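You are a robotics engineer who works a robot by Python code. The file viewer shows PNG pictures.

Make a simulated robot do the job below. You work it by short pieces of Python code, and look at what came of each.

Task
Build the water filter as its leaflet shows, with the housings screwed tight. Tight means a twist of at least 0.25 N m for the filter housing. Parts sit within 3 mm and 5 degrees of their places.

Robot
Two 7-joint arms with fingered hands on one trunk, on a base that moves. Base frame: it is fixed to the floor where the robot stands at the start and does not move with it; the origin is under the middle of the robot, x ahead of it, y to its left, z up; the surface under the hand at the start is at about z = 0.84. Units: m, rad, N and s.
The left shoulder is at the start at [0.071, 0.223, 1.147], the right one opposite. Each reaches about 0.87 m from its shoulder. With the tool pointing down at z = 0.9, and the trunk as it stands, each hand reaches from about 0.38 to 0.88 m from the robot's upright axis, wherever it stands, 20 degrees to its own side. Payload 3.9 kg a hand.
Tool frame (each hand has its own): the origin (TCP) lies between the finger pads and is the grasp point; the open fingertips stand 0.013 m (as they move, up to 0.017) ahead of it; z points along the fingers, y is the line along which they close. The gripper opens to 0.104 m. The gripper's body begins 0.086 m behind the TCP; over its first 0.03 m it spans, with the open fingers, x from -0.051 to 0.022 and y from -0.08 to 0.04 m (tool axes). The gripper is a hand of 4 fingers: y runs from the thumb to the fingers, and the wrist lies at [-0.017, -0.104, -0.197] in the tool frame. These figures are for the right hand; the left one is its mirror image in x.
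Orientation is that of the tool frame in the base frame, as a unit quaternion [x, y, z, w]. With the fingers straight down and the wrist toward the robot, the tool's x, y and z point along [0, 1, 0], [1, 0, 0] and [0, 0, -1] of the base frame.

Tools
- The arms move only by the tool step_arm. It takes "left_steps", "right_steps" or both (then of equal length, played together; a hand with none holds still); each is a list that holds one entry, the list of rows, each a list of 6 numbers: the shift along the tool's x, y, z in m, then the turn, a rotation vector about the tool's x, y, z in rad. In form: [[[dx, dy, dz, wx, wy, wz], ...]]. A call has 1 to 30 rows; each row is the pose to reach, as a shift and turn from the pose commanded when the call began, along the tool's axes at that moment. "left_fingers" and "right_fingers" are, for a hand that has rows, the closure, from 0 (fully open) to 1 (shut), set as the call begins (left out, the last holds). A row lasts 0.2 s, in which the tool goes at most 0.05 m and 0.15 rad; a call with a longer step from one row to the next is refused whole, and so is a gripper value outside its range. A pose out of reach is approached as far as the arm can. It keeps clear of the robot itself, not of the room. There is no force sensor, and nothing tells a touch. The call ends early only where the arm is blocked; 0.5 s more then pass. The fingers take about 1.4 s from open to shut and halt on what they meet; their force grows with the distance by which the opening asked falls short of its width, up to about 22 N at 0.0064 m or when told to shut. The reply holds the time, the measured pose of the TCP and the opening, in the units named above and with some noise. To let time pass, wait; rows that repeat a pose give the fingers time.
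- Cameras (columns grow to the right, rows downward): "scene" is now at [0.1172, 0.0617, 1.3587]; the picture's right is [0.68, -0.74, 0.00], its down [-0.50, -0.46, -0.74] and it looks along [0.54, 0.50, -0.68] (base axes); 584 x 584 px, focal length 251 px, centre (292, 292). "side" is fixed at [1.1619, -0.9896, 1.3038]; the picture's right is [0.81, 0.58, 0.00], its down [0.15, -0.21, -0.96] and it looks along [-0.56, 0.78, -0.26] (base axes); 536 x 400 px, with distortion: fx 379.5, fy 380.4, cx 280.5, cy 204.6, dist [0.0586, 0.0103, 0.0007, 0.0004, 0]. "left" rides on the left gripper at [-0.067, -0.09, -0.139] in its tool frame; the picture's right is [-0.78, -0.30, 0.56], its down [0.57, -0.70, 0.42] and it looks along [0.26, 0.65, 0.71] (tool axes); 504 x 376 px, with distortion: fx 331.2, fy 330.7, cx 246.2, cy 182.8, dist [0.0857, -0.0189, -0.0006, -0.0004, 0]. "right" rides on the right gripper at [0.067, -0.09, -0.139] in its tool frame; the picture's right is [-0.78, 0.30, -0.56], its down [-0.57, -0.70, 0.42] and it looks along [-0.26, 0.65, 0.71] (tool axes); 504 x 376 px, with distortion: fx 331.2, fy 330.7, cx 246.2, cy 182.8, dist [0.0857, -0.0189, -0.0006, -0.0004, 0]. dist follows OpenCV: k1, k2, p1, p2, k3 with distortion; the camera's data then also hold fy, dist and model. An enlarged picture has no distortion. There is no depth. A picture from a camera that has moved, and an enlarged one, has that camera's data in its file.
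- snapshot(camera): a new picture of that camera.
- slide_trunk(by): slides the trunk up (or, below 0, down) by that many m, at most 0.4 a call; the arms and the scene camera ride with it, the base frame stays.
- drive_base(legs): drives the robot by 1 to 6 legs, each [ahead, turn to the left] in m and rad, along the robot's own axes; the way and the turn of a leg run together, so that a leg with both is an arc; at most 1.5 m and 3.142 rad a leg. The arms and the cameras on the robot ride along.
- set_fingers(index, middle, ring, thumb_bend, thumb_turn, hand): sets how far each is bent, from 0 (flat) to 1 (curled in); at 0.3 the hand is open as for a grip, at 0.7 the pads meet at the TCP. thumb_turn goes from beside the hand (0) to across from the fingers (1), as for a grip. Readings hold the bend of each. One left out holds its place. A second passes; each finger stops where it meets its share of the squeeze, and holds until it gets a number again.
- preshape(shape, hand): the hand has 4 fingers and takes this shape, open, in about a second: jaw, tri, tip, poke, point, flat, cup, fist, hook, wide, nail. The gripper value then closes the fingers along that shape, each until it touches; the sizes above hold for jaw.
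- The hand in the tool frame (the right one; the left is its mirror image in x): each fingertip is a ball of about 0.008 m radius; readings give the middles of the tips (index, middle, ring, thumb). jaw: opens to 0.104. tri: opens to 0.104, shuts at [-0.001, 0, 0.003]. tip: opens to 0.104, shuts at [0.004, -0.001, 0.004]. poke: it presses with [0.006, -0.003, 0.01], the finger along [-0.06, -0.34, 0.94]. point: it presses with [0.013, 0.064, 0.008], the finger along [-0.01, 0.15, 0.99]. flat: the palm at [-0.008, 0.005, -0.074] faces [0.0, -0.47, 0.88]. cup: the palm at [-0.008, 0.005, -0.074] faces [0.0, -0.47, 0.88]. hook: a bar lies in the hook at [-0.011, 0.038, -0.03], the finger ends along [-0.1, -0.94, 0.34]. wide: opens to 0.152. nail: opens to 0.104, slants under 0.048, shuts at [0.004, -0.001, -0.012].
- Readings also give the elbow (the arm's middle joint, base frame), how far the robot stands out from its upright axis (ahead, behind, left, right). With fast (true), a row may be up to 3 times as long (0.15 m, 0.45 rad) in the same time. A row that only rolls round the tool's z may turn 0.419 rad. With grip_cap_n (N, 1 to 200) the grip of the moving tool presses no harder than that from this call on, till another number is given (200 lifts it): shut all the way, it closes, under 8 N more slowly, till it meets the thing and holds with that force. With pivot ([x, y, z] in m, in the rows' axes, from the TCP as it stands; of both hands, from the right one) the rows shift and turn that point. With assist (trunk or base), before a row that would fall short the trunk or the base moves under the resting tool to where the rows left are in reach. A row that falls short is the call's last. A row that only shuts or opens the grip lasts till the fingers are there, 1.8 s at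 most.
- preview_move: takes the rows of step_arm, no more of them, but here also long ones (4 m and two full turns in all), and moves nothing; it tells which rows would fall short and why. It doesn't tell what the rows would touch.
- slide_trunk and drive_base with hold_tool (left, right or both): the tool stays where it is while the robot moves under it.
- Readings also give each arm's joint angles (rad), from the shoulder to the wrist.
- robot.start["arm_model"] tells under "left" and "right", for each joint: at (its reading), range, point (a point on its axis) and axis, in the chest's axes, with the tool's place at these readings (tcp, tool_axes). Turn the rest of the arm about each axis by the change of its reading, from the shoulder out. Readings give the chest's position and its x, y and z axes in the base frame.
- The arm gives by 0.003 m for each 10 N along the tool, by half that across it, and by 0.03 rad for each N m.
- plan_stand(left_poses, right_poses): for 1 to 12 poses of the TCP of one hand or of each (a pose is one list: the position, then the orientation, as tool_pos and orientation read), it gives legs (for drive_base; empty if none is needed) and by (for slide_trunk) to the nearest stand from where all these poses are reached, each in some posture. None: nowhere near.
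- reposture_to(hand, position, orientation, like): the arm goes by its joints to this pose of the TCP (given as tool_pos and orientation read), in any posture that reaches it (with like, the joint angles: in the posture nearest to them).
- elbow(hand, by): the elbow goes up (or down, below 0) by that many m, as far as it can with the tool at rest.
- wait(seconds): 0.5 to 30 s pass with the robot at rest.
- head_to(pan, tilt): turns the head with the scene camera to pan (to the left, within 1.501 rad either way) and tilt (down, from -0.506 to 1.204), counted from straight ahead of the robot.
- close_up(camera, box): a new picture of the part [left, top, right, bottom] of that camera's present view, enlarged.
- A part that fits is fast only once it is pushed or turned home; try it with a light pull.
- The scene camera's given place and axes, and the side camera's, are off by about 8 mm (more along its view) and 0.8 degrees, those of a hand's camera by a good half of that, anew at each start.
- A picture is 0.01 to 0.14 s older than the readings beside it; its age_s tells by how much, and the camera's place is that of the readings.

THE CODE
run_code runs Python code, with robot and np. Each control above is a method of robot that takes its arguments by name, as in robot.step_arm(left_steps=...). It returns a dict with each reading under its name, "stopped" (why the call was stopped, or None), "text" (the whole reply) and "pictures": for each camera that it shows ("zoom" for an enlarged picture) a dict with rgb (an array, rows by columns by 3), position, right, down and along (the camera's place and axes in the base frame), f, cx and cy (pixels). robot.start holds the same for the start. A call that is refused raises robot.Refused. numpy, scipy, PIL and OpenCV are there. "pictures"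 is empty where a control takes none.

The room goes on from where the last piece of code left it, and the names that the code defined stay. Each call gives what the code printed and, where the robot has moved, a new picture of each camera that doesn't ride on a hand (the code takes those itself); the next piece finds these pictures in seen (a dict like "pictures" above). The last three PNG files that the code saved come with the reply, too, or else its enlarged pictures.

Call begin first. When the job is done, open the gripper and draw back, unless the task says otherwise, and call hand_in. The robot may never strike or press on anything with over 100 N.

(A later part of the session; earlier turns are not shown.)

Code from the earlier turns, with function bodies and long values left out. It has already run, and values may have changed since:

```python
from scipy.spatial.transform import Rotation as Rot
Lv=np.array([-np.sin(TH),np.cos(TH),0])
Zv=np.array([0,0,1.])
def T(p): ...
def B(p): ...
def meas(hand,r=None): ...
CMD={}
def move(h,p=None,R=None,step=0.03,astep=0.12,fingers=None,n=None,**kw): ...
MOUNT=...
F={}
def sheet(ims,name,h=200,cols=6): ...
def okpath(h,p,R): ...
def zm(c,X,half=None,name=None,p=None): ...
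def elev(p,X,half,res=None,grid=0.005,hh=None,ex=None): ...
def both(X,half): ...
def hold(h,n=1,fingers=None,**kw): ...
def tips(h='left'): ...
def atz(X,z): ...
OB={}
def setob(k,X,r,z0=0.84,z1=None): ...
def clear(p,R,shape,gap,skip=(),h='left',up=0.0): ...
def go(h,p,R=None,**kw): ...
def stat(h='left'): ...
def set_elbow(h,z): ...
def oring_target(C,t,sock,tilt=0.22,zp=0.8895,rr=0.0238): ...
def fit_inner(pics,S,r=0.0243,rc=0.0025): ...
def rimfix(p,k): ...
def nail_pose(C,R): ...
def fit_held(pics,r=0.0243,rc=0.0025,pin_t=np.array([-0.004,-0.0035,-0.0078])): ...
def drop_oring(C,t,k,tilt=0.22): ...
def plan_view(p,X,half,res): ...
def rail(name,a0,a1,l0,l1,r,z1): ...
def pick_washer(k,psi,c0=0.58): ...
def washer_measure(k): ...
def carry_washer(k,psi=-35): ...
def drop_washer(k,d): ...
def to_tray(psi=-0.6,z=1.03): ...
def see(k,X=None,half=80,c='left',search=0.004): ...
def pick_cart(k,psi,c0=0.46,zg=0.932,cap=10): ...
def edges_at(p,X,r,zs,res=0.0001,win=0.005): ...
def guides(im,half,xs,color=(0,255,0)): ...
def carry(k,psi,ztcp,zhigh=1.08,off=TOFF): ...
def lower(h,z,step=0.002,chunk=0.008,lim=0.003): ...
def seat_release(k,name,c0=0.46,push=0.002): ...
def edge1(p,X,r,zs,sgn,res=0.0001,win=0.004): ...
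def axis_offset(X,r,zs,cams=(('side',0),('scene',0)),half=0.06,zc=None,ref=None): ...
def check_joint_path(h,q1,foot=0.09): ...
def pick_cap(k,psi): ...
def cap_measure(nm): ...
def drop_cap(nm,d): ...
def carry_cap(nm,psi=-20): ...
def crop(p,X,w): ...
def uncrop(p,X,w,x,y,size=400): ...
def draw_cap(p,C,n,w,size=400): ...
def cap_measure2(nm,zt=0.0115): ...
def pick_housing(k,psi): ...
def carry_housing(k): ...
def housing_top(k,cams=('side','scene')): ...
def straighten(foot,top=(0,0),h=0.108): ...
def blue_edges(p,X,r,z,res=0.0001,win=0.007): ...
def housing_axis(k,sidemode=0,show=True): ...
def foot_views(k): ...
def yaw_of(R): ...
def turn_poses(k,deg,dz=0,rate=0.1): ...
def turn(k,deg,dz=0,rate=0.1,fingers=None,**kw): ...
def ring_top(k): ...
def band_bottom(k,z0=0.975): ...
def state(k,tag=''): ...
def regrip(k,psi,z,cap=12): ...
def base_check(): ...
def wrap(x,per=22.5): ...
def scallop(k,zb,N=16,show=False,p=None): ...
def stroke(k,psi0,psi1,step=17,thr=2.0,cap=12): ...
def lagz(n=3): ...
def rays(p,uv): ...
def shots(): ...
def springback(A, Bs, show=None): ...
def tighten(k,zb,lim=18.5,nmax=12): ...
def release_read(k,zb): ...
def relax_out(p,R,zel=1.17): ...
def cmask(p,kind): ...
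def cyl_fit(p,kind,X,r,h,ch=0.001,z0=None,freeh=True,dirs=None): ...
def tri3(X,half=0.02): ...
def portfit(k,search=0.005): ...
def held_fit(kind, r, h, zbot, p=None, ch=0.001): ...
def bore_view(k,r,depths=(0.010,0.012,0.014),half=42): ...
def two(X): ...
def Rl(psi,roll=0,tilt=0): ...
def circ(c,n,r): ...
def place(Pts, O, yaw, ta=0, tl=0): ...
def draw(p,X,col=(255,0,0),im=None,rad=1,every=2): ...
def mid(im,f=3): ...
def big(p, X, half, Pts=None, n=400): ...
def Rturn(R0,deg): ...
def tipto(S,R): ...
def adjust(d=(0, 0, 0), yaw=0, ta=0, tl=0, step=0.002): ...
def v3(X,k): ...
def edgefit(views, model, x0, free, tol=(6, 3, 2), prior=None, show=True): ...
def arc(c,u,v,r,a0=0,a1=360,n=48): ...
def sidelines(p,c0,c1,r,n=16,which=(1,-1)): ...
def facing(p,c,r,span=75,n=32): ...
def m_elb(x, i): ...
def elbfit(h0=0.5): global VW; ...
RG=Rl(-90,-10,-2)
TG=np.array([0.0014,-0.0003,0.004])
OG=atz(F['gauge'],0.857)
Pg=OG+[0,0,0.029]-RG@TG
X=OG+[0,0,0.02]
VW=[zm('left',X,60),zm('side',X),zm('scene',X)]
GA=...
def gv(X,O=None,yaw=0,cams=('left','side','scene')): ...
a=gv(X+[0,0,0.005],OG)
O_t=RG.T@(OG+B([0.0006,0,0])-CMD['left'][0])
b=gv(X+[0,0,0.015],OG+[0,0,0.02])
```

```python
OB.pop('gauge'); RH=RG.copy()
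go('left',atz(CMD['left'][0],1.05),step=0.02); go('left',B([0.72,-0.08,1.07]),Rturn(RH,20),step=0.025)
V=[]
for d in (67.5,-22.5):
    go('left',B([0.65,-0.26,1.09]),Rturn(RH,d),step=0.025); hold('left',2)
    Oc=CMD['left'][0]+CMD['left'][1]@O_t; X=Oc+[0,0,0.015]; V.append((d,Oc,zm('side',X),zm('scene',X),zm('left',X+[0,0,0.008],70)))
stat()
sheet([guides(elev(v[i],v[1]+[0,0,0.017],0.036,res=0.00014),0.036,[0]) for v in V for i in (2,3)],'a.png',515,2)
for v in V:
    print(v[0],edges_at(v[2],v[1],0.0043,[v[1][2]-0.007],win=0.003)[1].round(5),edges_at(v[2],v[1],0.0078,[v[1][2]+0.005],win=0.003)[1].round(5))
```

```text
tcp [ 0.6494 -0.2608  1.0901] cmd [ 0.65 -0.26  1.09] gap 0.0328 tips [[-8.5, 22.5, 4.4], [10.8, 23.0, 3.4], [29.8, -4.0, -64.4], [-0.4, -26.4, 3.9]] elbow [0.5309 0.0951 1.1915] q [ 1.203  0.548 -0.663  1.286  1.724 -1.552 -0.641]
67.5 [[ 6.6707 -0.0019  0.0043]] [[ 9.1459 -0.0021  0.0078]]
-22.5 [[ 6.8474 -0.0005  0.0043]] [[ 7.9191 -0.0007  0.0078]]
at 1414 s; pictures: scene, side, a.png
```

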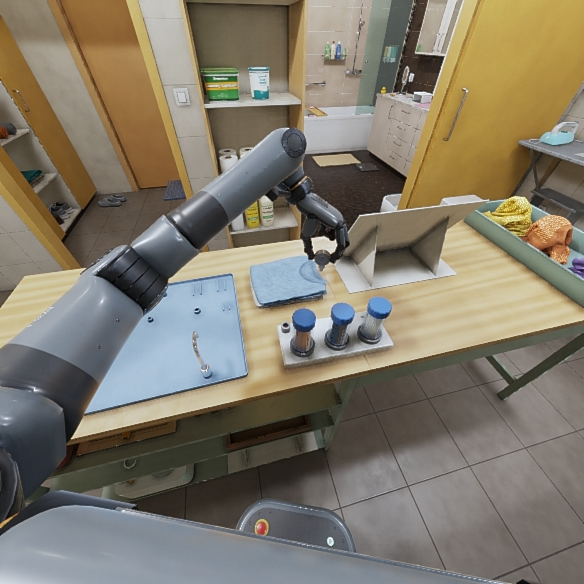

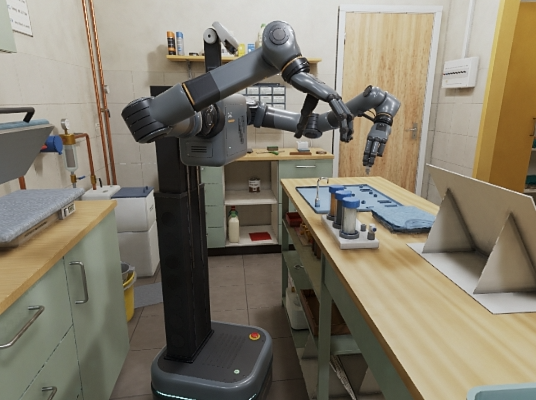

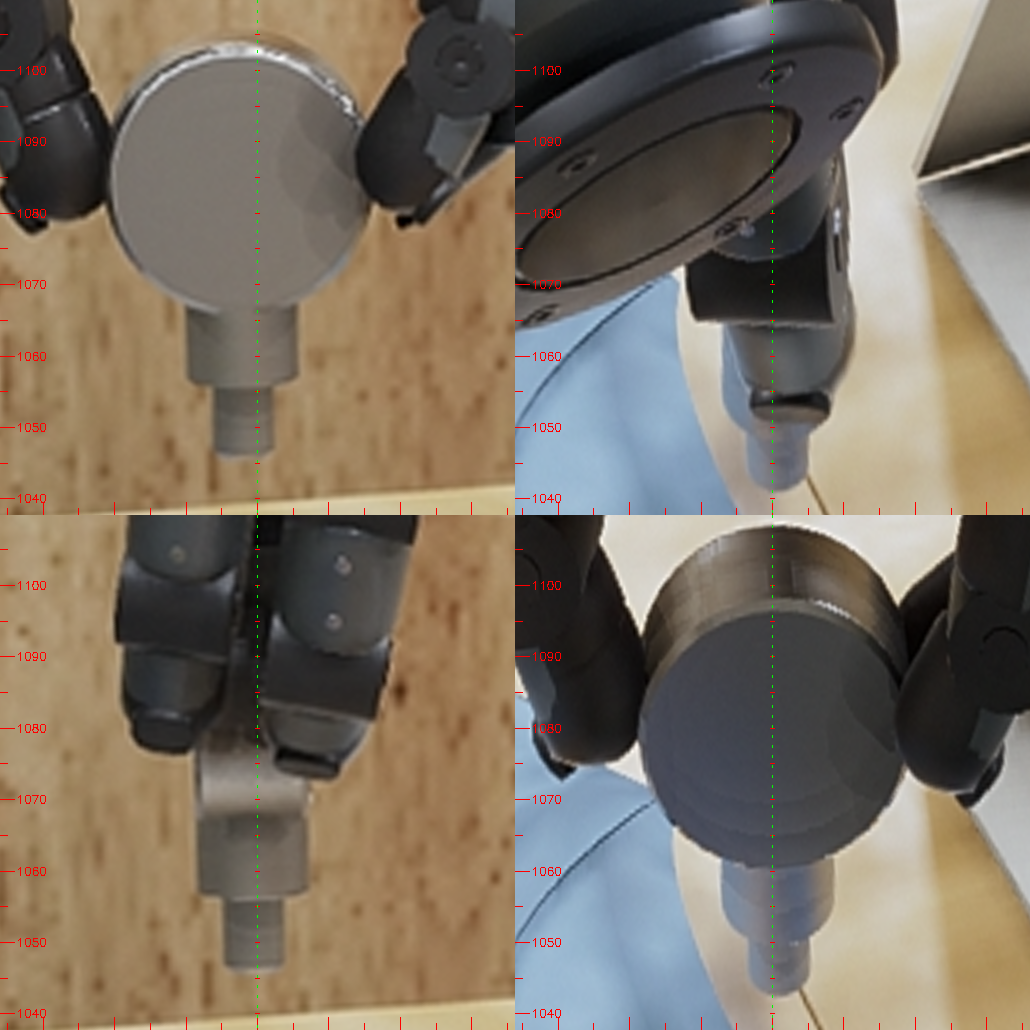

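```python
S_t=O_t+RH.T@B([0.0002,0.0008,-0.0108])
R=Rturn(Rot.from_rotvec(np.radians(0.7)*Lv).as_matrix()@RH,-2.45)
P0=tipto(F['pG']-[0,0,0.0108],R); print([clear(P0,R,'tri',g,('pG',),up=0.2) for g in (0.033,0.052)],okpath('left',P0,R))
go('left',atz(P0+B([0.01,0,0]),1.06),R,step=0.02); go('left',atz(P0+B([0.004,0,0]),0.97),R,step=0.02); hold('left',2)
p,o=portfit('pG'); v0=p['rgb']
go('left',tipto(F['pG']+[0,0,0.007],R),R,step=0.006); hold('left',2); stat()
p,o=portfit('pG'); X=F['pG']+[0,0,0.022]; Oc=F['pG']+[0,0,0.0178]
sheet([v0,big(zm('left',X,75),X,0.042,np.vstack([place(GA,Oc,-2.45),circ(F['pG'],Zv,0.0095)]),500),guides(elev(zm('side',X),X-[0,0,0.008],0.035,res=0.00014),0.035,[-0.0095,-0.0043,0.0043,0.0095])],'a.png',501,3)
```

```text
[(0.0175, 'H1'), (0.0155, 'H1')] True
port by hand cam mm [0.73 0.73 0.  ] [5.74 9.67] 0.82
tcp [ 0.6152 -0.3402  0.9425] cmd [ 0.6163 -0.3394  0.9422] gap 0.0327 tips [[-8.5, 22.5, 4.4], [10.8, 23.0, 3.4], [29.8, -4.0, -64.4], [-0.4, -26.4, 3.9]] elbow [0.5041 0.0796 1.1265] q [ 1.023  0.414 -0.892  1.333  1.412 -1.094 -0.307]
port by hand cam mm [-3.23  2.72  0.  ] [5.78 9.58] 0.2
at 1419 s; pictures: scene, side
```

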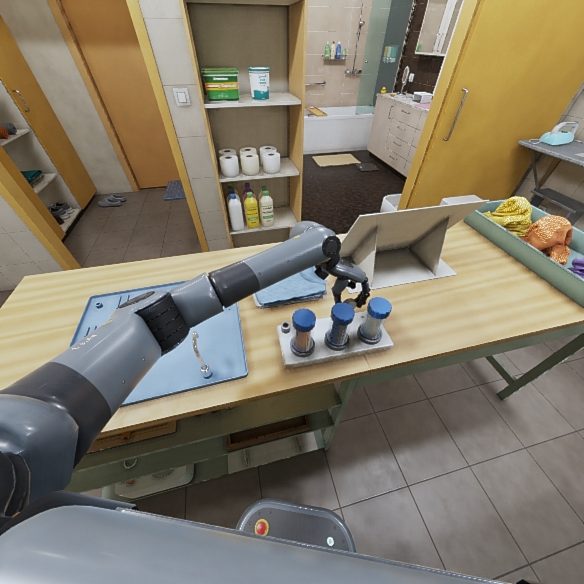

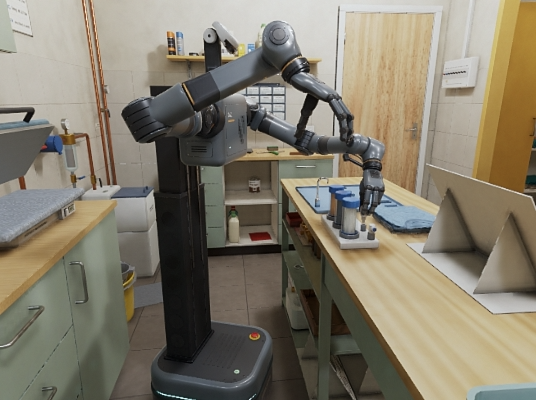

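View /workdir/runs/start0/a.png

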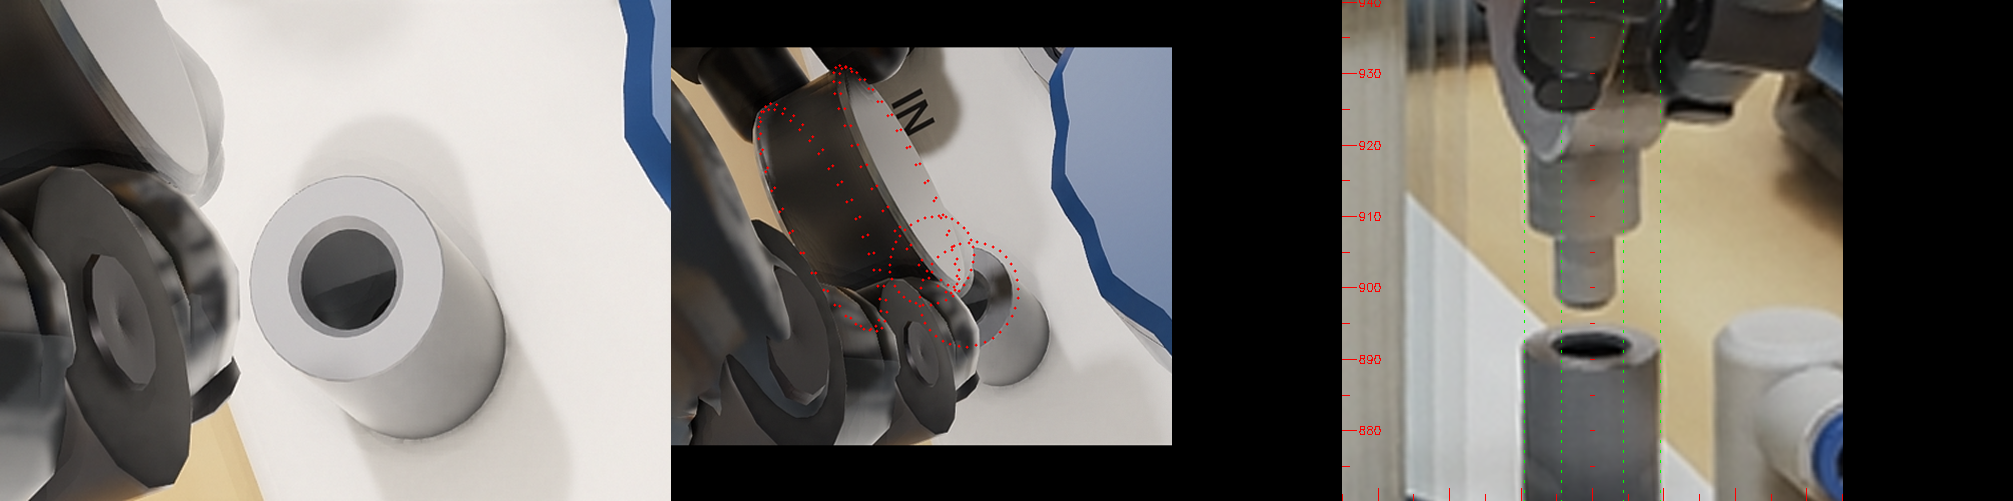

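```python
def m_g(x,i):
    O=Oc+B([x[0],x[1],x[2]])/1000; P_=lambda A:place(A,O,x[3])
    out=[P_(arc([-7,0,28.8],[0,1,0],[0,0,1],x[4],20,165,40)),P_(arc([-7,0,28.8],[0,1,0],[0,0,1],x[4],190,345,30)),P_(arc([6.3,0,28.8],[0,1,0],[0,0,1],18.8,75,150,20))]
    return out+[c for c in sidelines(VW[0],P_(np.array([[-5.,0,28.8]]))[0],P_(np.array([[5.,0,28.8]]))[0],0.0188,10) if T(c.mean(0)-O)[1]<0]
def gfit(x0=(0.3,0,0,-2.45,18.1)):
    global VW,Oc
    Oc=CMD['left'][0]+CMD['left'][1]@S_t+[0,0,0.0108]; X=Oc+[0,0,0.024]; VW=[zm('left',X,66)]
    x=edgefit(VW,m_g,x0,range(5),tol=(4,2,1.5),prior=lambda y:np.r_[y[2]/0.1,(y[4]-18.1)/0.3]); return x,big(VW[0],X,0.03,np.vstack(m_g(x,0)),700)
x,v=gfit(); sheet([v],'a.png',700,1)
```

```text
fit [ 0.27  0.02 -0.   -1.32 18.33] inl 0.86 n 64
at 1419 s; pictures: a.png
```

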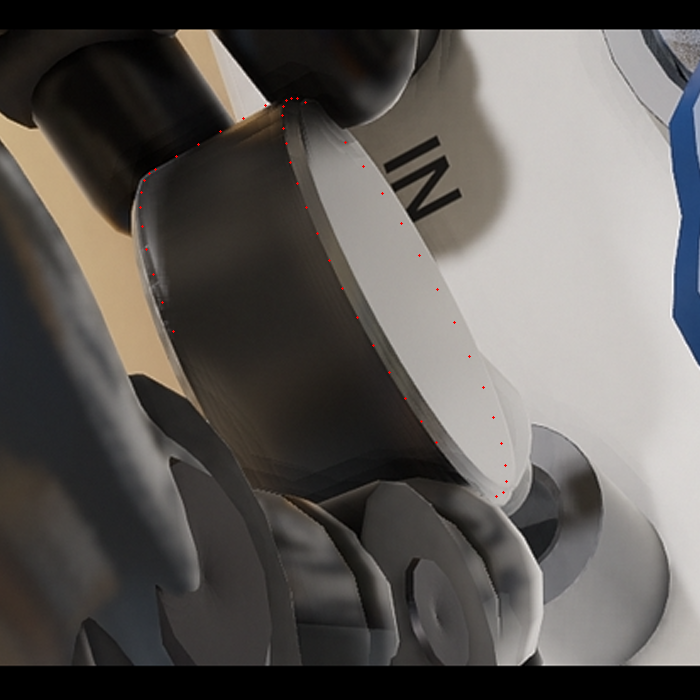

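```python
def m_g(x,i):
    O=Oc+B([x[0],x[1],x[2]])/1000; P_=lambda A:place(A,O,x[3])
    out=[P_(arc([-x[5],0,28.8],[0,1,0],[0,0,1],x[4],20,165,40)),P_(arc([-x[5],0,28.8],[0,1,0],[0,0,1],x[4],200,345,30)),P_(arc([x[5]-0.8,0,28.8],[0,1,0],[0,0,1],18.8,80,150,20))]
    return out+[c for c in sidelines(VW[0],P_(np.array([[-5.,0,28.8]]))[0],P_(np.array([[5.,0,28.8]]))[0],0.0188,10) if T(c.mean(0)-O)[1]<0]
def gfit(x0=(0.2,0.2,0,-2.45,17.8,7.8)):
    global VW,Oc
    Oc=CMD['left'][0]+CMD['left'][1]@S_t+[0,0,0.0108]; X=Oc+[0,0,0.024]; p=zm('left',X,66); p=dict(p); p['rgb']=255*(np.asarray(p['rgb'])/255)**0.7; VW=[p]
    x=edgefit(VW,m_g,x0,range(6),tol=(3,2,1.5),prior=lambda y:np.r_[y[2]/0.1,(y[4]-17.9)/0.5]); return x,big(VW[0],X,0.03,np.vstack(m_g(x,0)),700)
x,v=gfit(); sheet([v],'a.png',700,1)
```

```text
fit [ 0.02  0.14  0.03 -1.39 17.79  7.87] inl 0.94 n 97
at 1419 s; pictures: a.png
```

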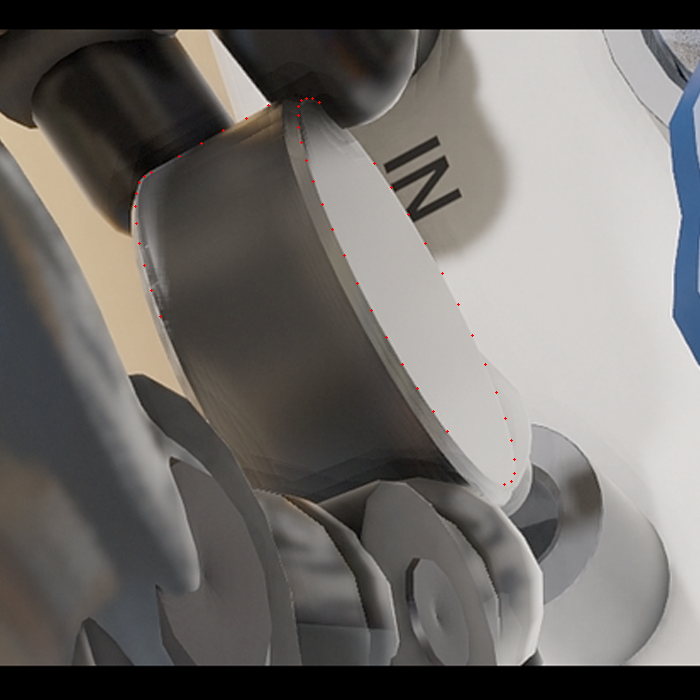

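```python
adjust((0.95,0.25,-5.0),yaw=-1.1); hold('left',1); stat()
X=F['pG']+[0,0,0.012]
def gv2(): return [big(zm('left',X-[0,0,0.01],42),X-[0,0,0.01],0.02,None,500),guides(elev(zm('side',X),X,0.035,res=0.00014),0.035,[-0.0095,-0.0043,0.0043,0.0095])]
a=gv2(); ps=zm('side',X); print(edges_at(ps,F['pG'],0.0043,[0.899],win=0.002)[1],edges_at(ps,F['pG'],0.0078,[0.909],win=0.002)[1],edges_at(ps,F['pG'],0.0095,[0.88],win=0.002)[1])
sheet(a,'a.png',501,2)
```

```text
tcp [ 0.6156 -0.3397  0.9374] cmd [ 0.6172 -0.3391  0.9372] gap 0.0327 tips [[-8.5, 22.5, 4.4], [10.8, 23.0, 3.4], [29.8, -4.0, -64.4], [-0.4, -26.4, 3.9]] elbow [0.5057 0.0768 1.1204] q [ 1.025  0.403 -0.89   1.306  1.428 -1.098 -0.346]
[[10.5785  0.0002  0.0044]] [[13.6345  0.      0.0079]] [[18.893  -0.0003  0.0097]]
at 1421 s; pictures: scene, side, a.png
```

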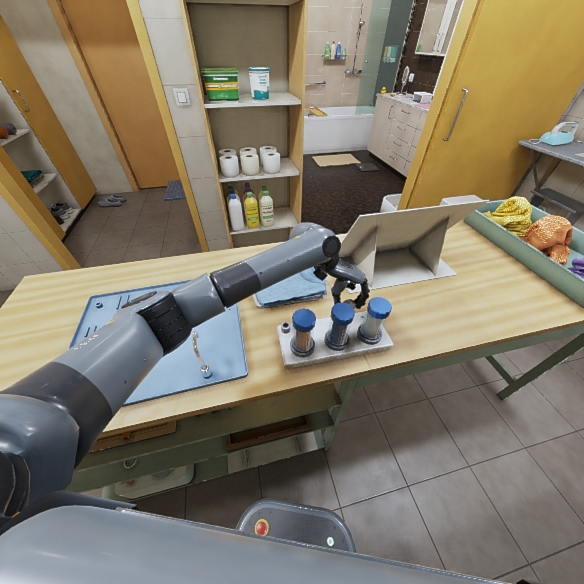

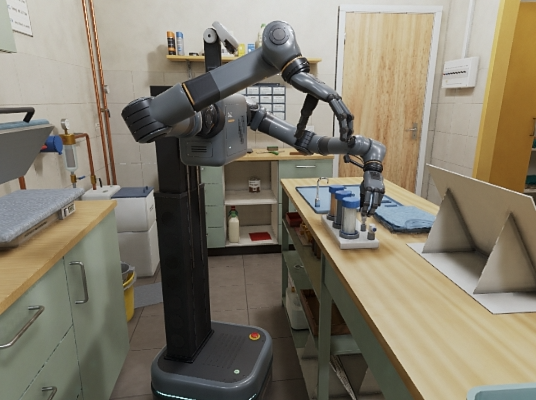

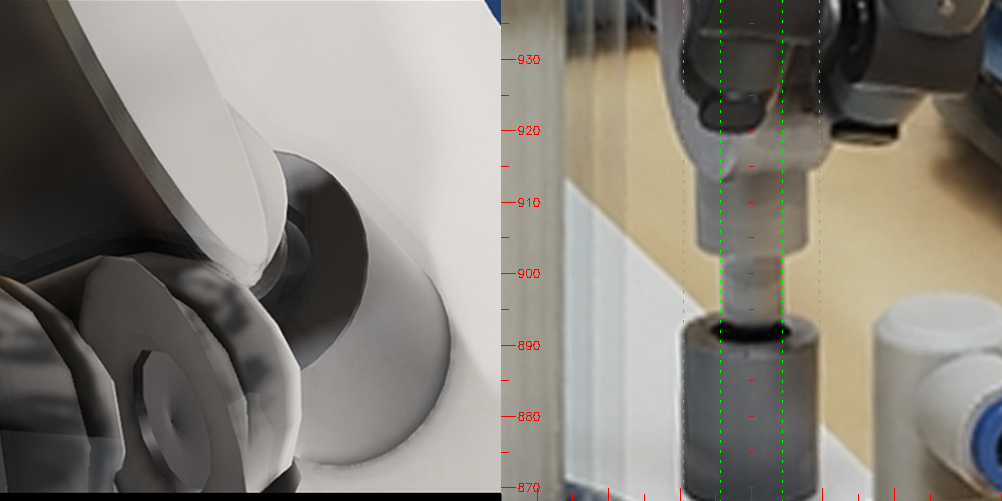

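```python
adjust((-0.3,0.12,-1)); z0=CMD['left'][0][2]
lower('left',z0-0.003,step=0.001,chunk=0.0015,lim=0.002); a=gv2()
lower('left',z0-0.007,step=0.001,chunk=0.002,lim=0.002); hold('left',1); b=gv2(); stat(); x,v=gfit()
sheet([a[1],b[1],v],'a.png',501,3)
```

```text
z 0.9347 lag -0.5 tipz [  4.4   3.4 -64.4   3.9]
  z 0.9332 lag 0.4 tipz [  2.8   3.  -64.4   1.9]
  z 0.9312 lag 3.7 tipz [  4.1   4.1 -62.5   3.1]
blocked?
tcp [ 0.6153 -0.34    0.9347] cmd [ 0.6169 -0.339   0.9312] gap 0.0251 tips [[-7.7, 18.2, 4.1], [10.7, 19.2, 3.1], [30.0, -4.9, -62.5], [-0.3, -22.1, 3.1]] elbow [0.5026 0.0775 1.1214] q [ 1.023  0.398 -0.892  1.299  1.424 -1.093 -0.351]
fit [ 0.11 -0.58 -0.01 -1.38 18.54  7.85] inl 0.81 n 27
at 1424 s; pictures: scene, side, a.png
```

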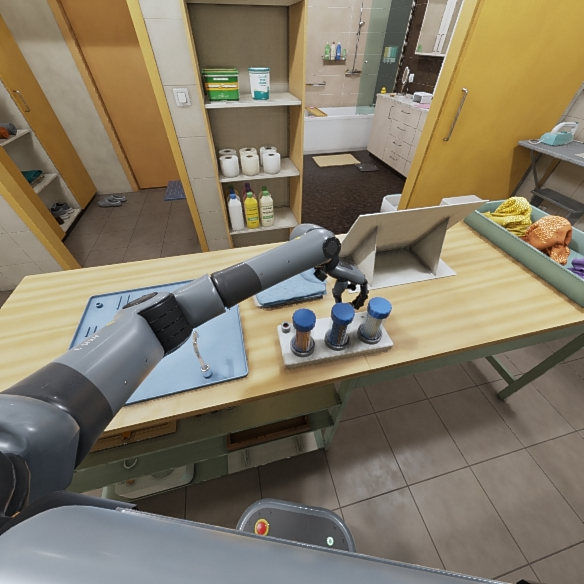

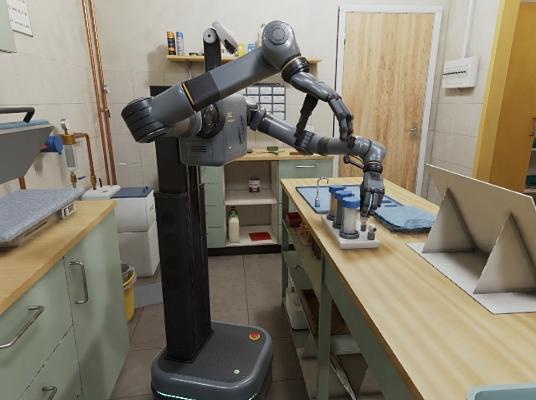

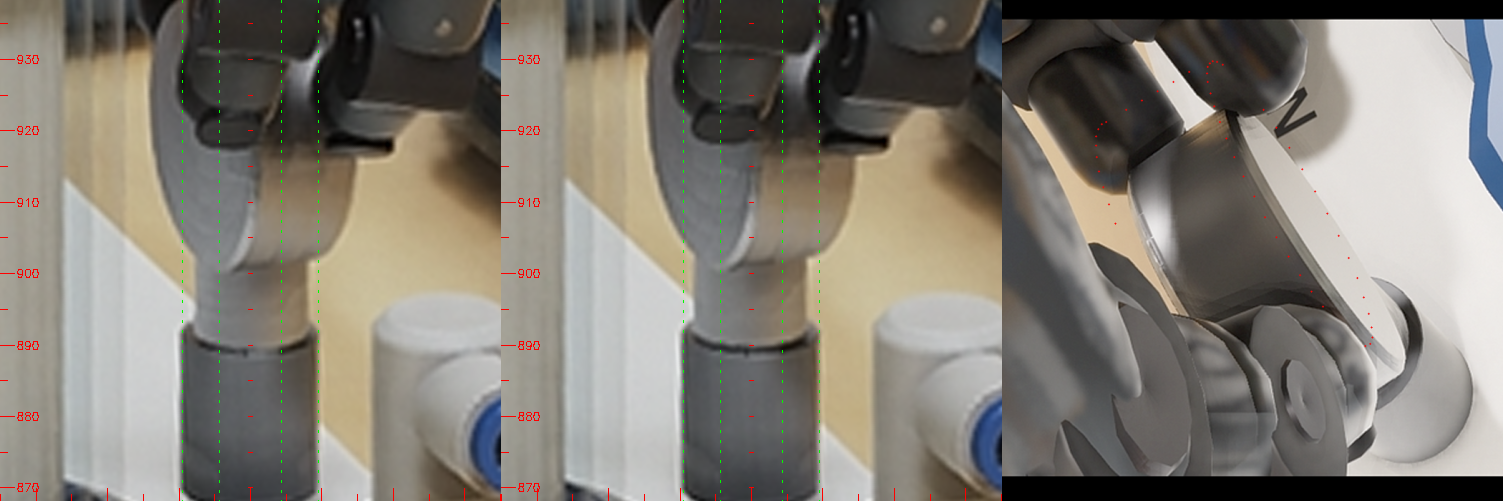

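```python
move('left',atz(CMD['left'][0],0.9345),step=0.001); hold('left',1); stat()
def m_g2(x,i):
    O=F['pG']+B([x[2+2*i],x[3+2*i],x[1]+(0.6 if i else 0)])/1000; P_=lambda A:place(A,O,x[0])
    if i==0: return [P_(arc([-7.85,0,28.8],[0,1,0],[0,0,1],17.9,20,150,40)),P_(arc([-7.85,0,28.8],[0,1,0],[0,0,1],17.9,200,345,30)),P_(arc([7.05,0,28.8],[0,1,0],[0,0,1],18.8,80,140,20))]
    return [P_(arc([-7.85,0,28.8],[0,1,0],[0,0,1],17.9,-80,40,30)),P_(arc([-7.85,0,28.8],[0,1,0],[0,0,1],17.9,205,265,20)),P_(arc([7.05,0,28.8],[0,1,0],[0,0,1],18.8,200,255,20))]+sidelines(VW[i],O+Zv*0.002,O+Zv*0.008,0.0079,8)
def gfit2(y0):
    global VW
    X=F['pG']+[0,0,0.022]; p=dict(zm('left',X,66)); p['rgb']=255*(np.asarray(p['rgb'])/255)**0.7; VW=[p,zm('side',X)]
    x=edgefit(VW,m_g2,[y0,0,0.7,0.7,-0.2,0],range(6),tol=(6,3,2),prior=lambda y:np.r_[y[1]/0.3,(y[4]*0.36+y[5]*0.93)/0.1]); return x,[big(p,X,0.03,np.vstack(m_g2(x,i)),600) for i,p in enumerate(VW)]
for y0 in (-2,4): x,v=gfit2(y0)
sheet(v,'a.png',600,2)
```

```text
tcp [ 0.6158 -0.3402  0.9349] cmd [ 0.6169 -0.339   0.9345] gap 0.0239 tips [[-7.9, 17.9, 3.8], [10.7, 19.2, 3.1], [30.0, -4.9, -62.5], [-0.3, -22.1, 3.1]] elbow [0.5037 0.076  1.1202] q [ 1.025  0.398 -0.89   1.3    1.424 -1.096 -0.349]
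fit [ 3.58  0.61  0.67  1.54 -0.19  0.08] inl 0.73 n 161
fit [ 3.58  0.57  0.67  1.44 -0.19  0.08] inl 0.73 n 162
at 1425 s; pictures: scene, side, a.png
```

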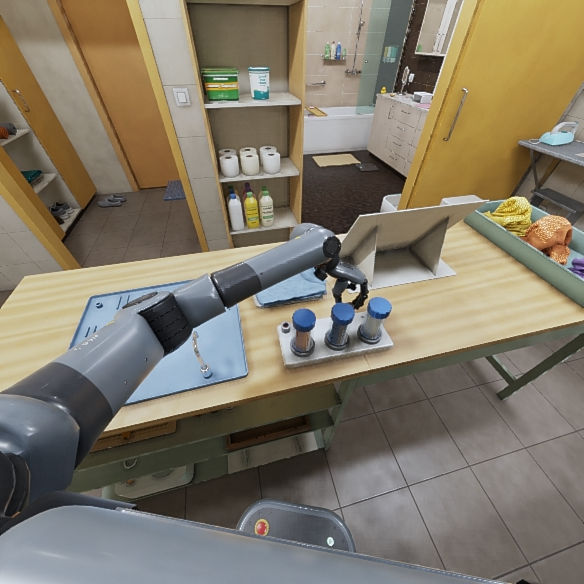

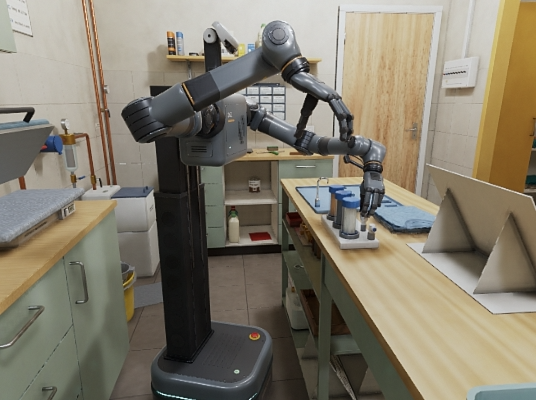

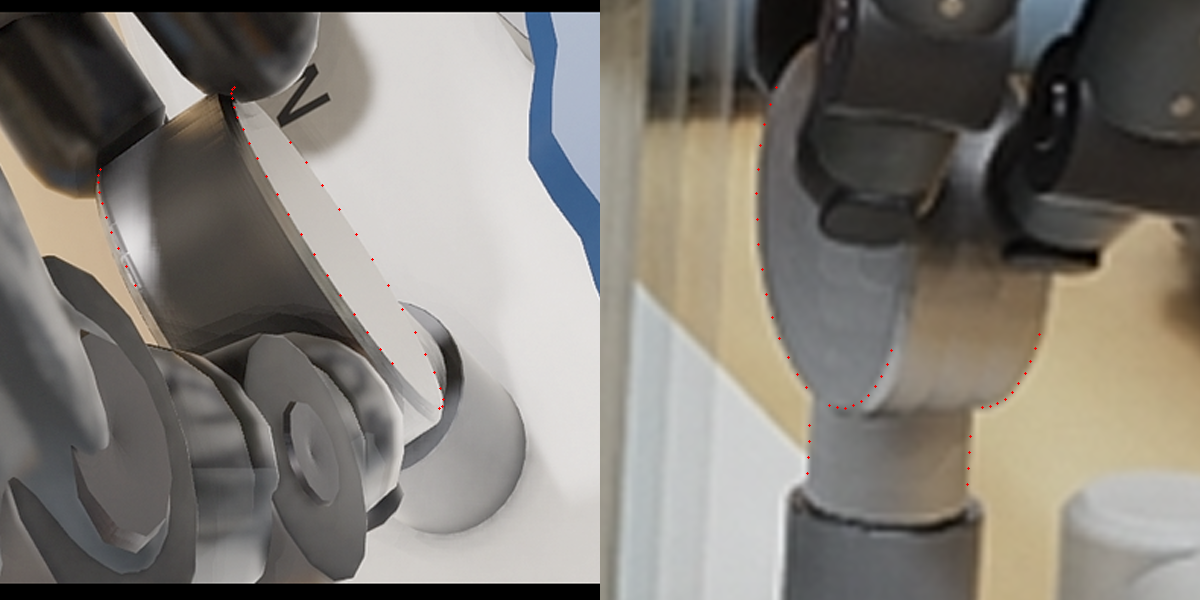

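```python
hold('left',1,0.5); hold('left',2); x,v0=gfit2(3.5)
R=Rturn(Rot.from_rotvec(np.radians(0.7)*Lv).as_matrix()@RH,x[0]-1.0)
Pq=tipto(F['pG']+B([0.0007,0.0006,-0.0108+0.0003]),R); print(clear(Pq,R,'tri',0.052,('pG',),up=0.2))
go('left',Pq,R,step=0.003); hold('left',2); stat(); x,v=gfit2(3.5)
sheet(v0+v,'a.png',400,4)
```

```text
fit [ 3.56  0.57  0.66  1.48 -0.18  0.08] inl 0.82 n 169
(0.0191, 'H1')
tcp [ 0.6169 -0.34    0.9245] cmd [ 0.6171 -0.3388  0.9247] gap 0.0516 tips [[-9.4, 34.7, 4.2], [10.8, 33.9, 3.7], [29.6, -7.0, -53.8], [-0.7, -34.5, 2.9]] elbow [0.5021 0.0894 1.111 ] q [ 0.983  0.419 -0.913  1.361  1.332 -1.033 -0.206]
fit [ 3.74  0.65  0.93  1.21 -0.23  0.08] inl 0.8 n 160
at 1429 s; pictures: scene, side, a.png
```

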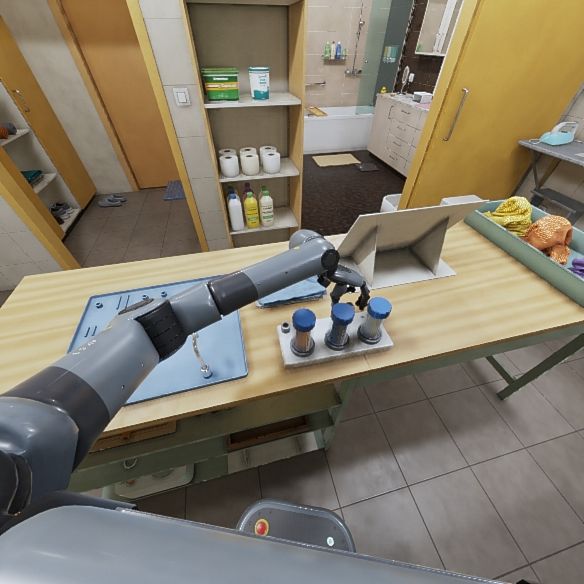

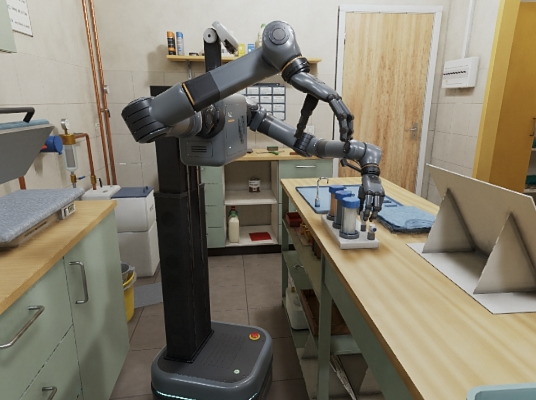

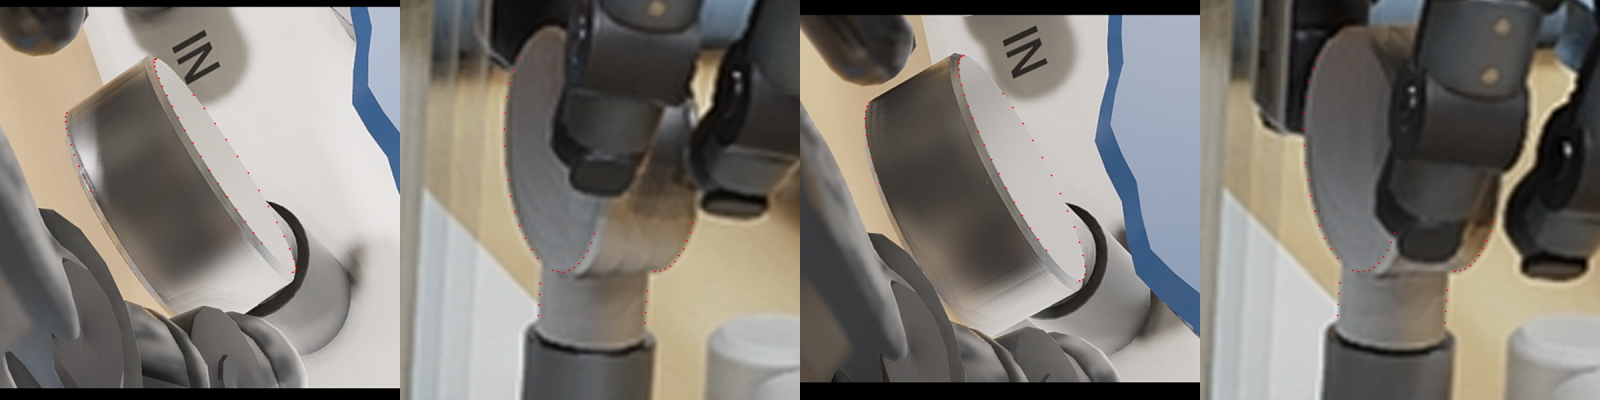

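```python
hold('left',1,1.0,grip_cap_n=6); hold('left',3); stat(); x,v0=gfit2(3.5); print(lagz(1)[0])
for i in range(2):
    adjust((0,0,0),yaw=-3); hold('left',1); x,v=gfit2(x[0]-1.5); print(lagz(1)[0],(tips()*1000).round(1).tolist())
sheet(v0+v,'a.png',400,4)
```

```text
tcp [ 0.6168 -0.3403  0.9245] cmd [ 0.6171 -0.3388  0.9247] gap 0.032 tips [[-9.1, 22.2, 3.8], [11.4, 23.0, 4.4], [30.3, -6.0, -62.0], [-0.2, -27.0, 2.5]] elbow [0.5025 0.085  1.1121] q [ 0.983  0.417 -0.913  1.36   1.332 -1.033 -0.208]
fit [ 3.76  0.69  1.09  1.38 -0.22  0.06] inl 0.74 n 158
[-0.6  0.5  0.2]
fit [ 3.68  0.73  0.92  1.2  -0.25  0.09] inl 0.72 n 165
[ 0.7 -0.9 -1.6] [[-9.1, 22.2, 3.8], [11.4, 23.0, 4.4], [29.9, -4.6, -61.7], [-1.5, -26.6, 3.0]]
fit [ 3.51  0.69  1.19  0.88 -0.25  0.09] inl 0.75 n 166
[ 0.5 -1.3  1.1] [[-9.1, 22.2, 3.8], [10.9, 22.7, 4.8], [29.9, -4.6, -61.7], [0.3, -26.4, 3.2]]
at 1435 s; pictures: scene, side, a.png
```

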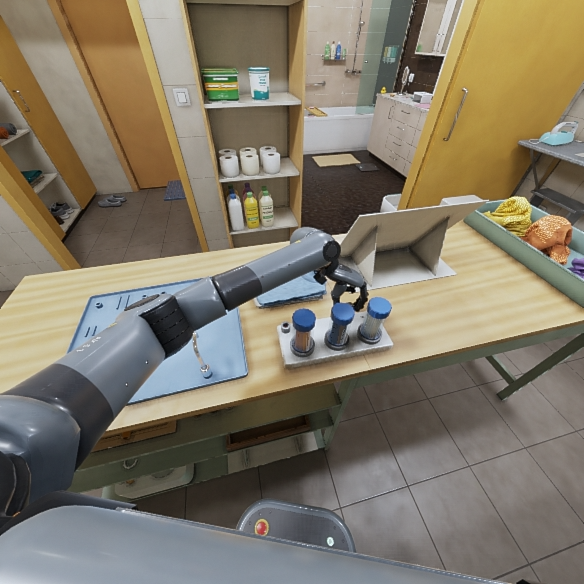

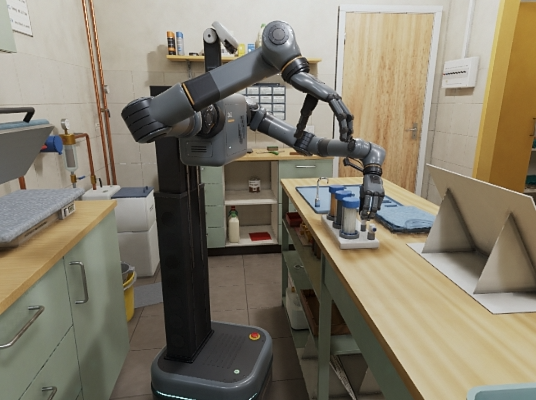

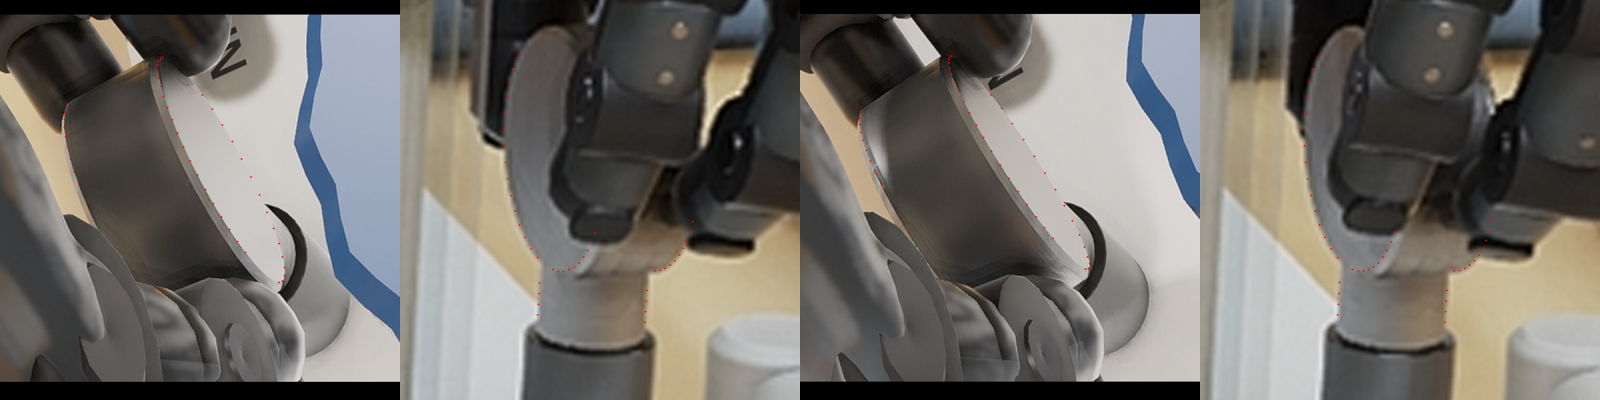

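```python
hold('left',1,0.55); hold('left',1); adjust((0.3,0.3,-0.5),yaw=9); hold('left',1)
hold('left',1,1.0,grip_cap_n=12); hold('left',2); stat(); x,v0=gfit2(3.5); L0=lagz(1)[0]; print(L0)
for i in range(5):
    adjust((0,0,0),yaw=-3); hold('left',1); x,v=gfit2(x[0]-1.0); L=lagz(1)[0]; print(L,(tips()[[0,1,3]]*1000).round(1).tolist())
    if x[0]<-1.2 or L[2]-L0[2]>8: break
sheet(v0+v,'a.png',400,4)
```

```text
tcp [ 0.6167 -0.3395  0.9239] cmd [ 0.6174 -0.3385  0.9242] gap 0.0307 tips [[-8.4, 23.4, 4.5], [10.4, 22.9, 3.7], [30.5, -5.0, -62.4], [-0.2, -26.5, 2.7]] elbow [0.5031 0.0928 1.1079] q [ 0.965  0.428 -0.915  1.389  1.288 -1.018 -0.136]
fit [ 3.85  0.61  0.88  1.05 -0.21  0.11] inl 0.74 n 158
[-0.6  1.1 -3.6]
fit [ 3.5   0.57  0.69  1.1  -0.26  0.1 ] inl 0.75 n 163
[1.4 4.3 6.3] [[-8.4, 23.4, 4.5], [10.4, 22.9, 3.7], [-1.2, -25.9, 3.2]]
at 1443 s; pictures: scene, side, a.png
```

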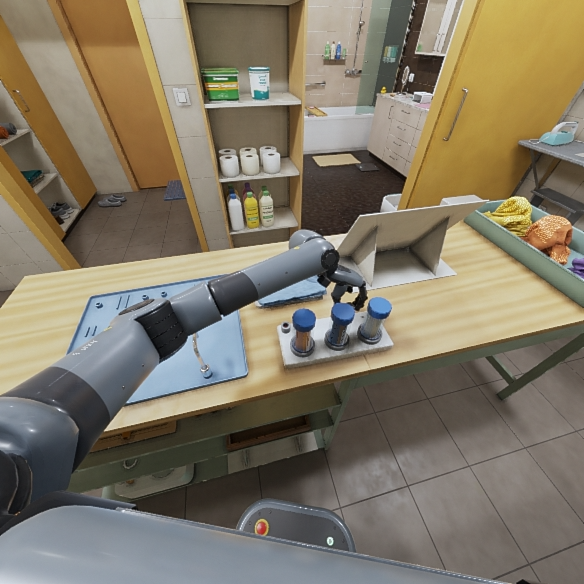

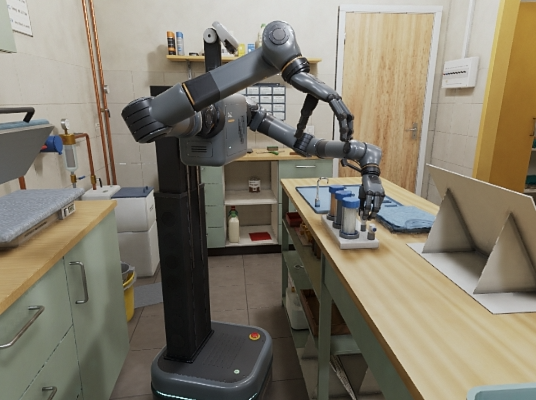

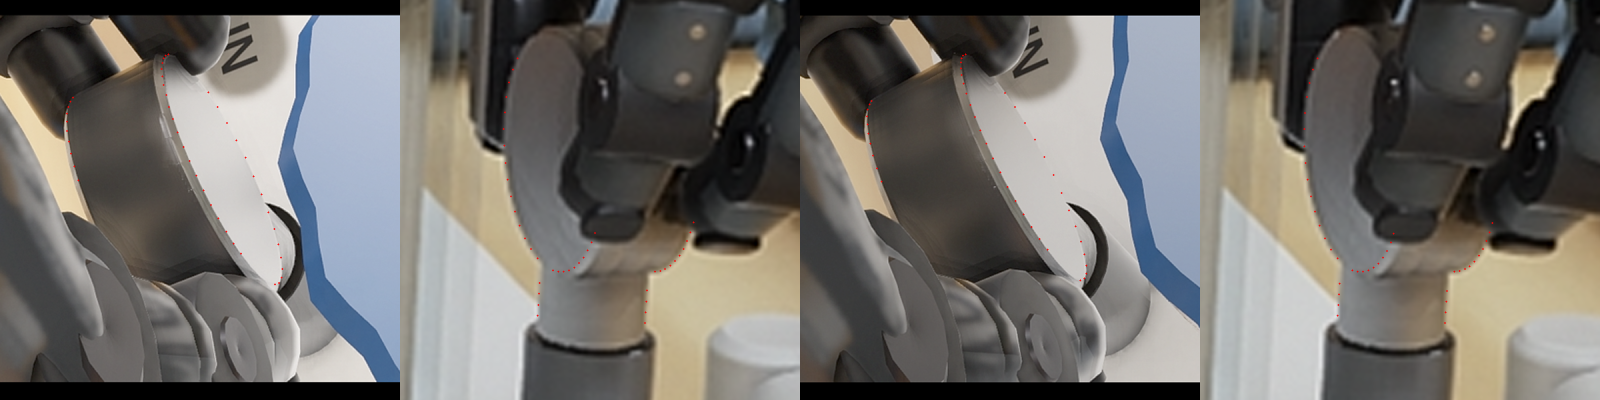

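```python
for i in range(2):
    adjust((0,0,0),yaw=-2.5); hold('left',1); x,v=gfit2(x[0]-1.0); L=lagz(1)[0]; print(L,(tips()[[0,1,3]]*1000).round(1).tolist(),(T(meas('left')[0]-CMD['left'][0])*1000).round(1))
    if x[0]<-1.2 or L[2]>14: break
sheet(v0+v,'a.png',400,4)
```

```text
fit [ 3.33  0.66  0.95  1.06 -0.3   0.08] inl 0.72 n 162
[ 2.6 -5.   6.7] [[-8.9, 22.2, 4.0], [10.4, 22.9, 3.7], [-0.3, -24.9, 3.8]] [-0.6 -1.2 -0.4]
fit [ 3.46  0.63  1.45  1.04 -0.26  0.11] inl 0.57 n 116
[-1.8  0.5 -0.9] [[-7.5, 17.8, 2.6], [10.8, 24.0, 4.3], [0.1, -23.8, 2.4]] [-2.9  1.2 -0.5]
at 1446 s; pictures: scene, side, a.png
```

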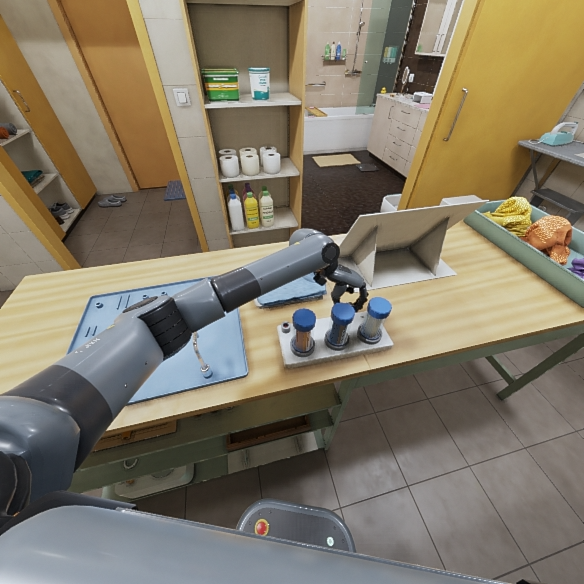

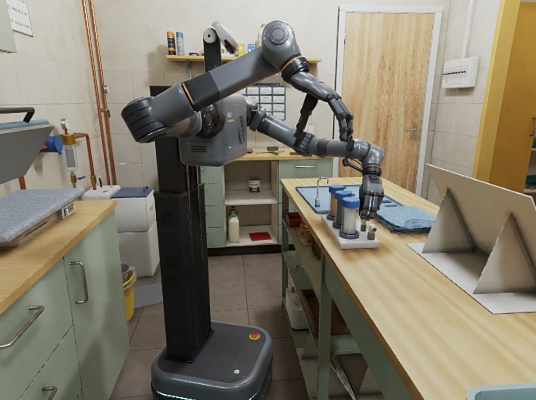

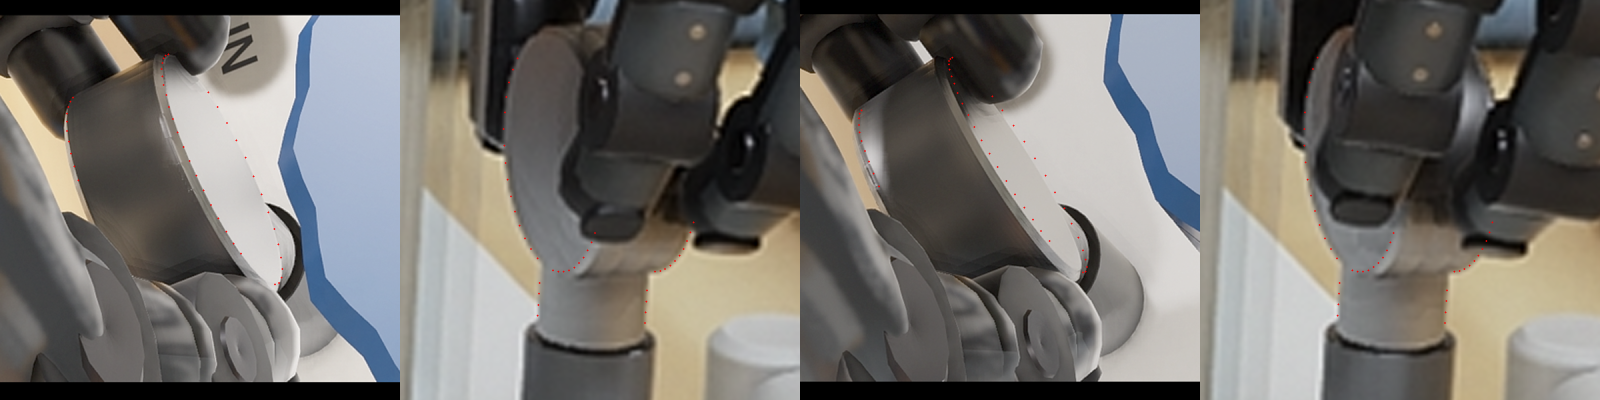

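```python
hold('left',1,0.5); hold('left',2)
R=Rturn(RH,0); go('left',atz(CMD['left'][0],0.96),step=0.008); setob('gauge',F['pG'],0.019,z1=0.94)
go('left',atz(CMD['left'][0]+B([0.01,0,0]),1.03),step=0.015)
R=Rl(-70,-15); cp=F['pG']+B([0.004,0.03,0.26]); Pv=cp-R@MOUNT['left'][0]; print(T(Pv),okpath('left',Pv,R),clear(Pv,R,'tri',0.052))
go('left',Pv,R,step=0.02); hold('left',2)
X=F['pG']+[0,0,0.04]; pA=zm('left',X,42); pB=zm('left',atz(F['pG'],0.869)+B([0.02,-0.02,0]),110)
sheet([plan_view(pA,X,0.028,0.00008),plan_view(pB,atz(F['pG'],0.869)+B([0.0,-0.03,0]),0.08,0.000228)],'a.png',701,2)
```

```text
[ 0.6809 -0.3825  0.9961] True (0.0543, 'gauge')
at 1453 s; pictures: scene, side, a.png
```

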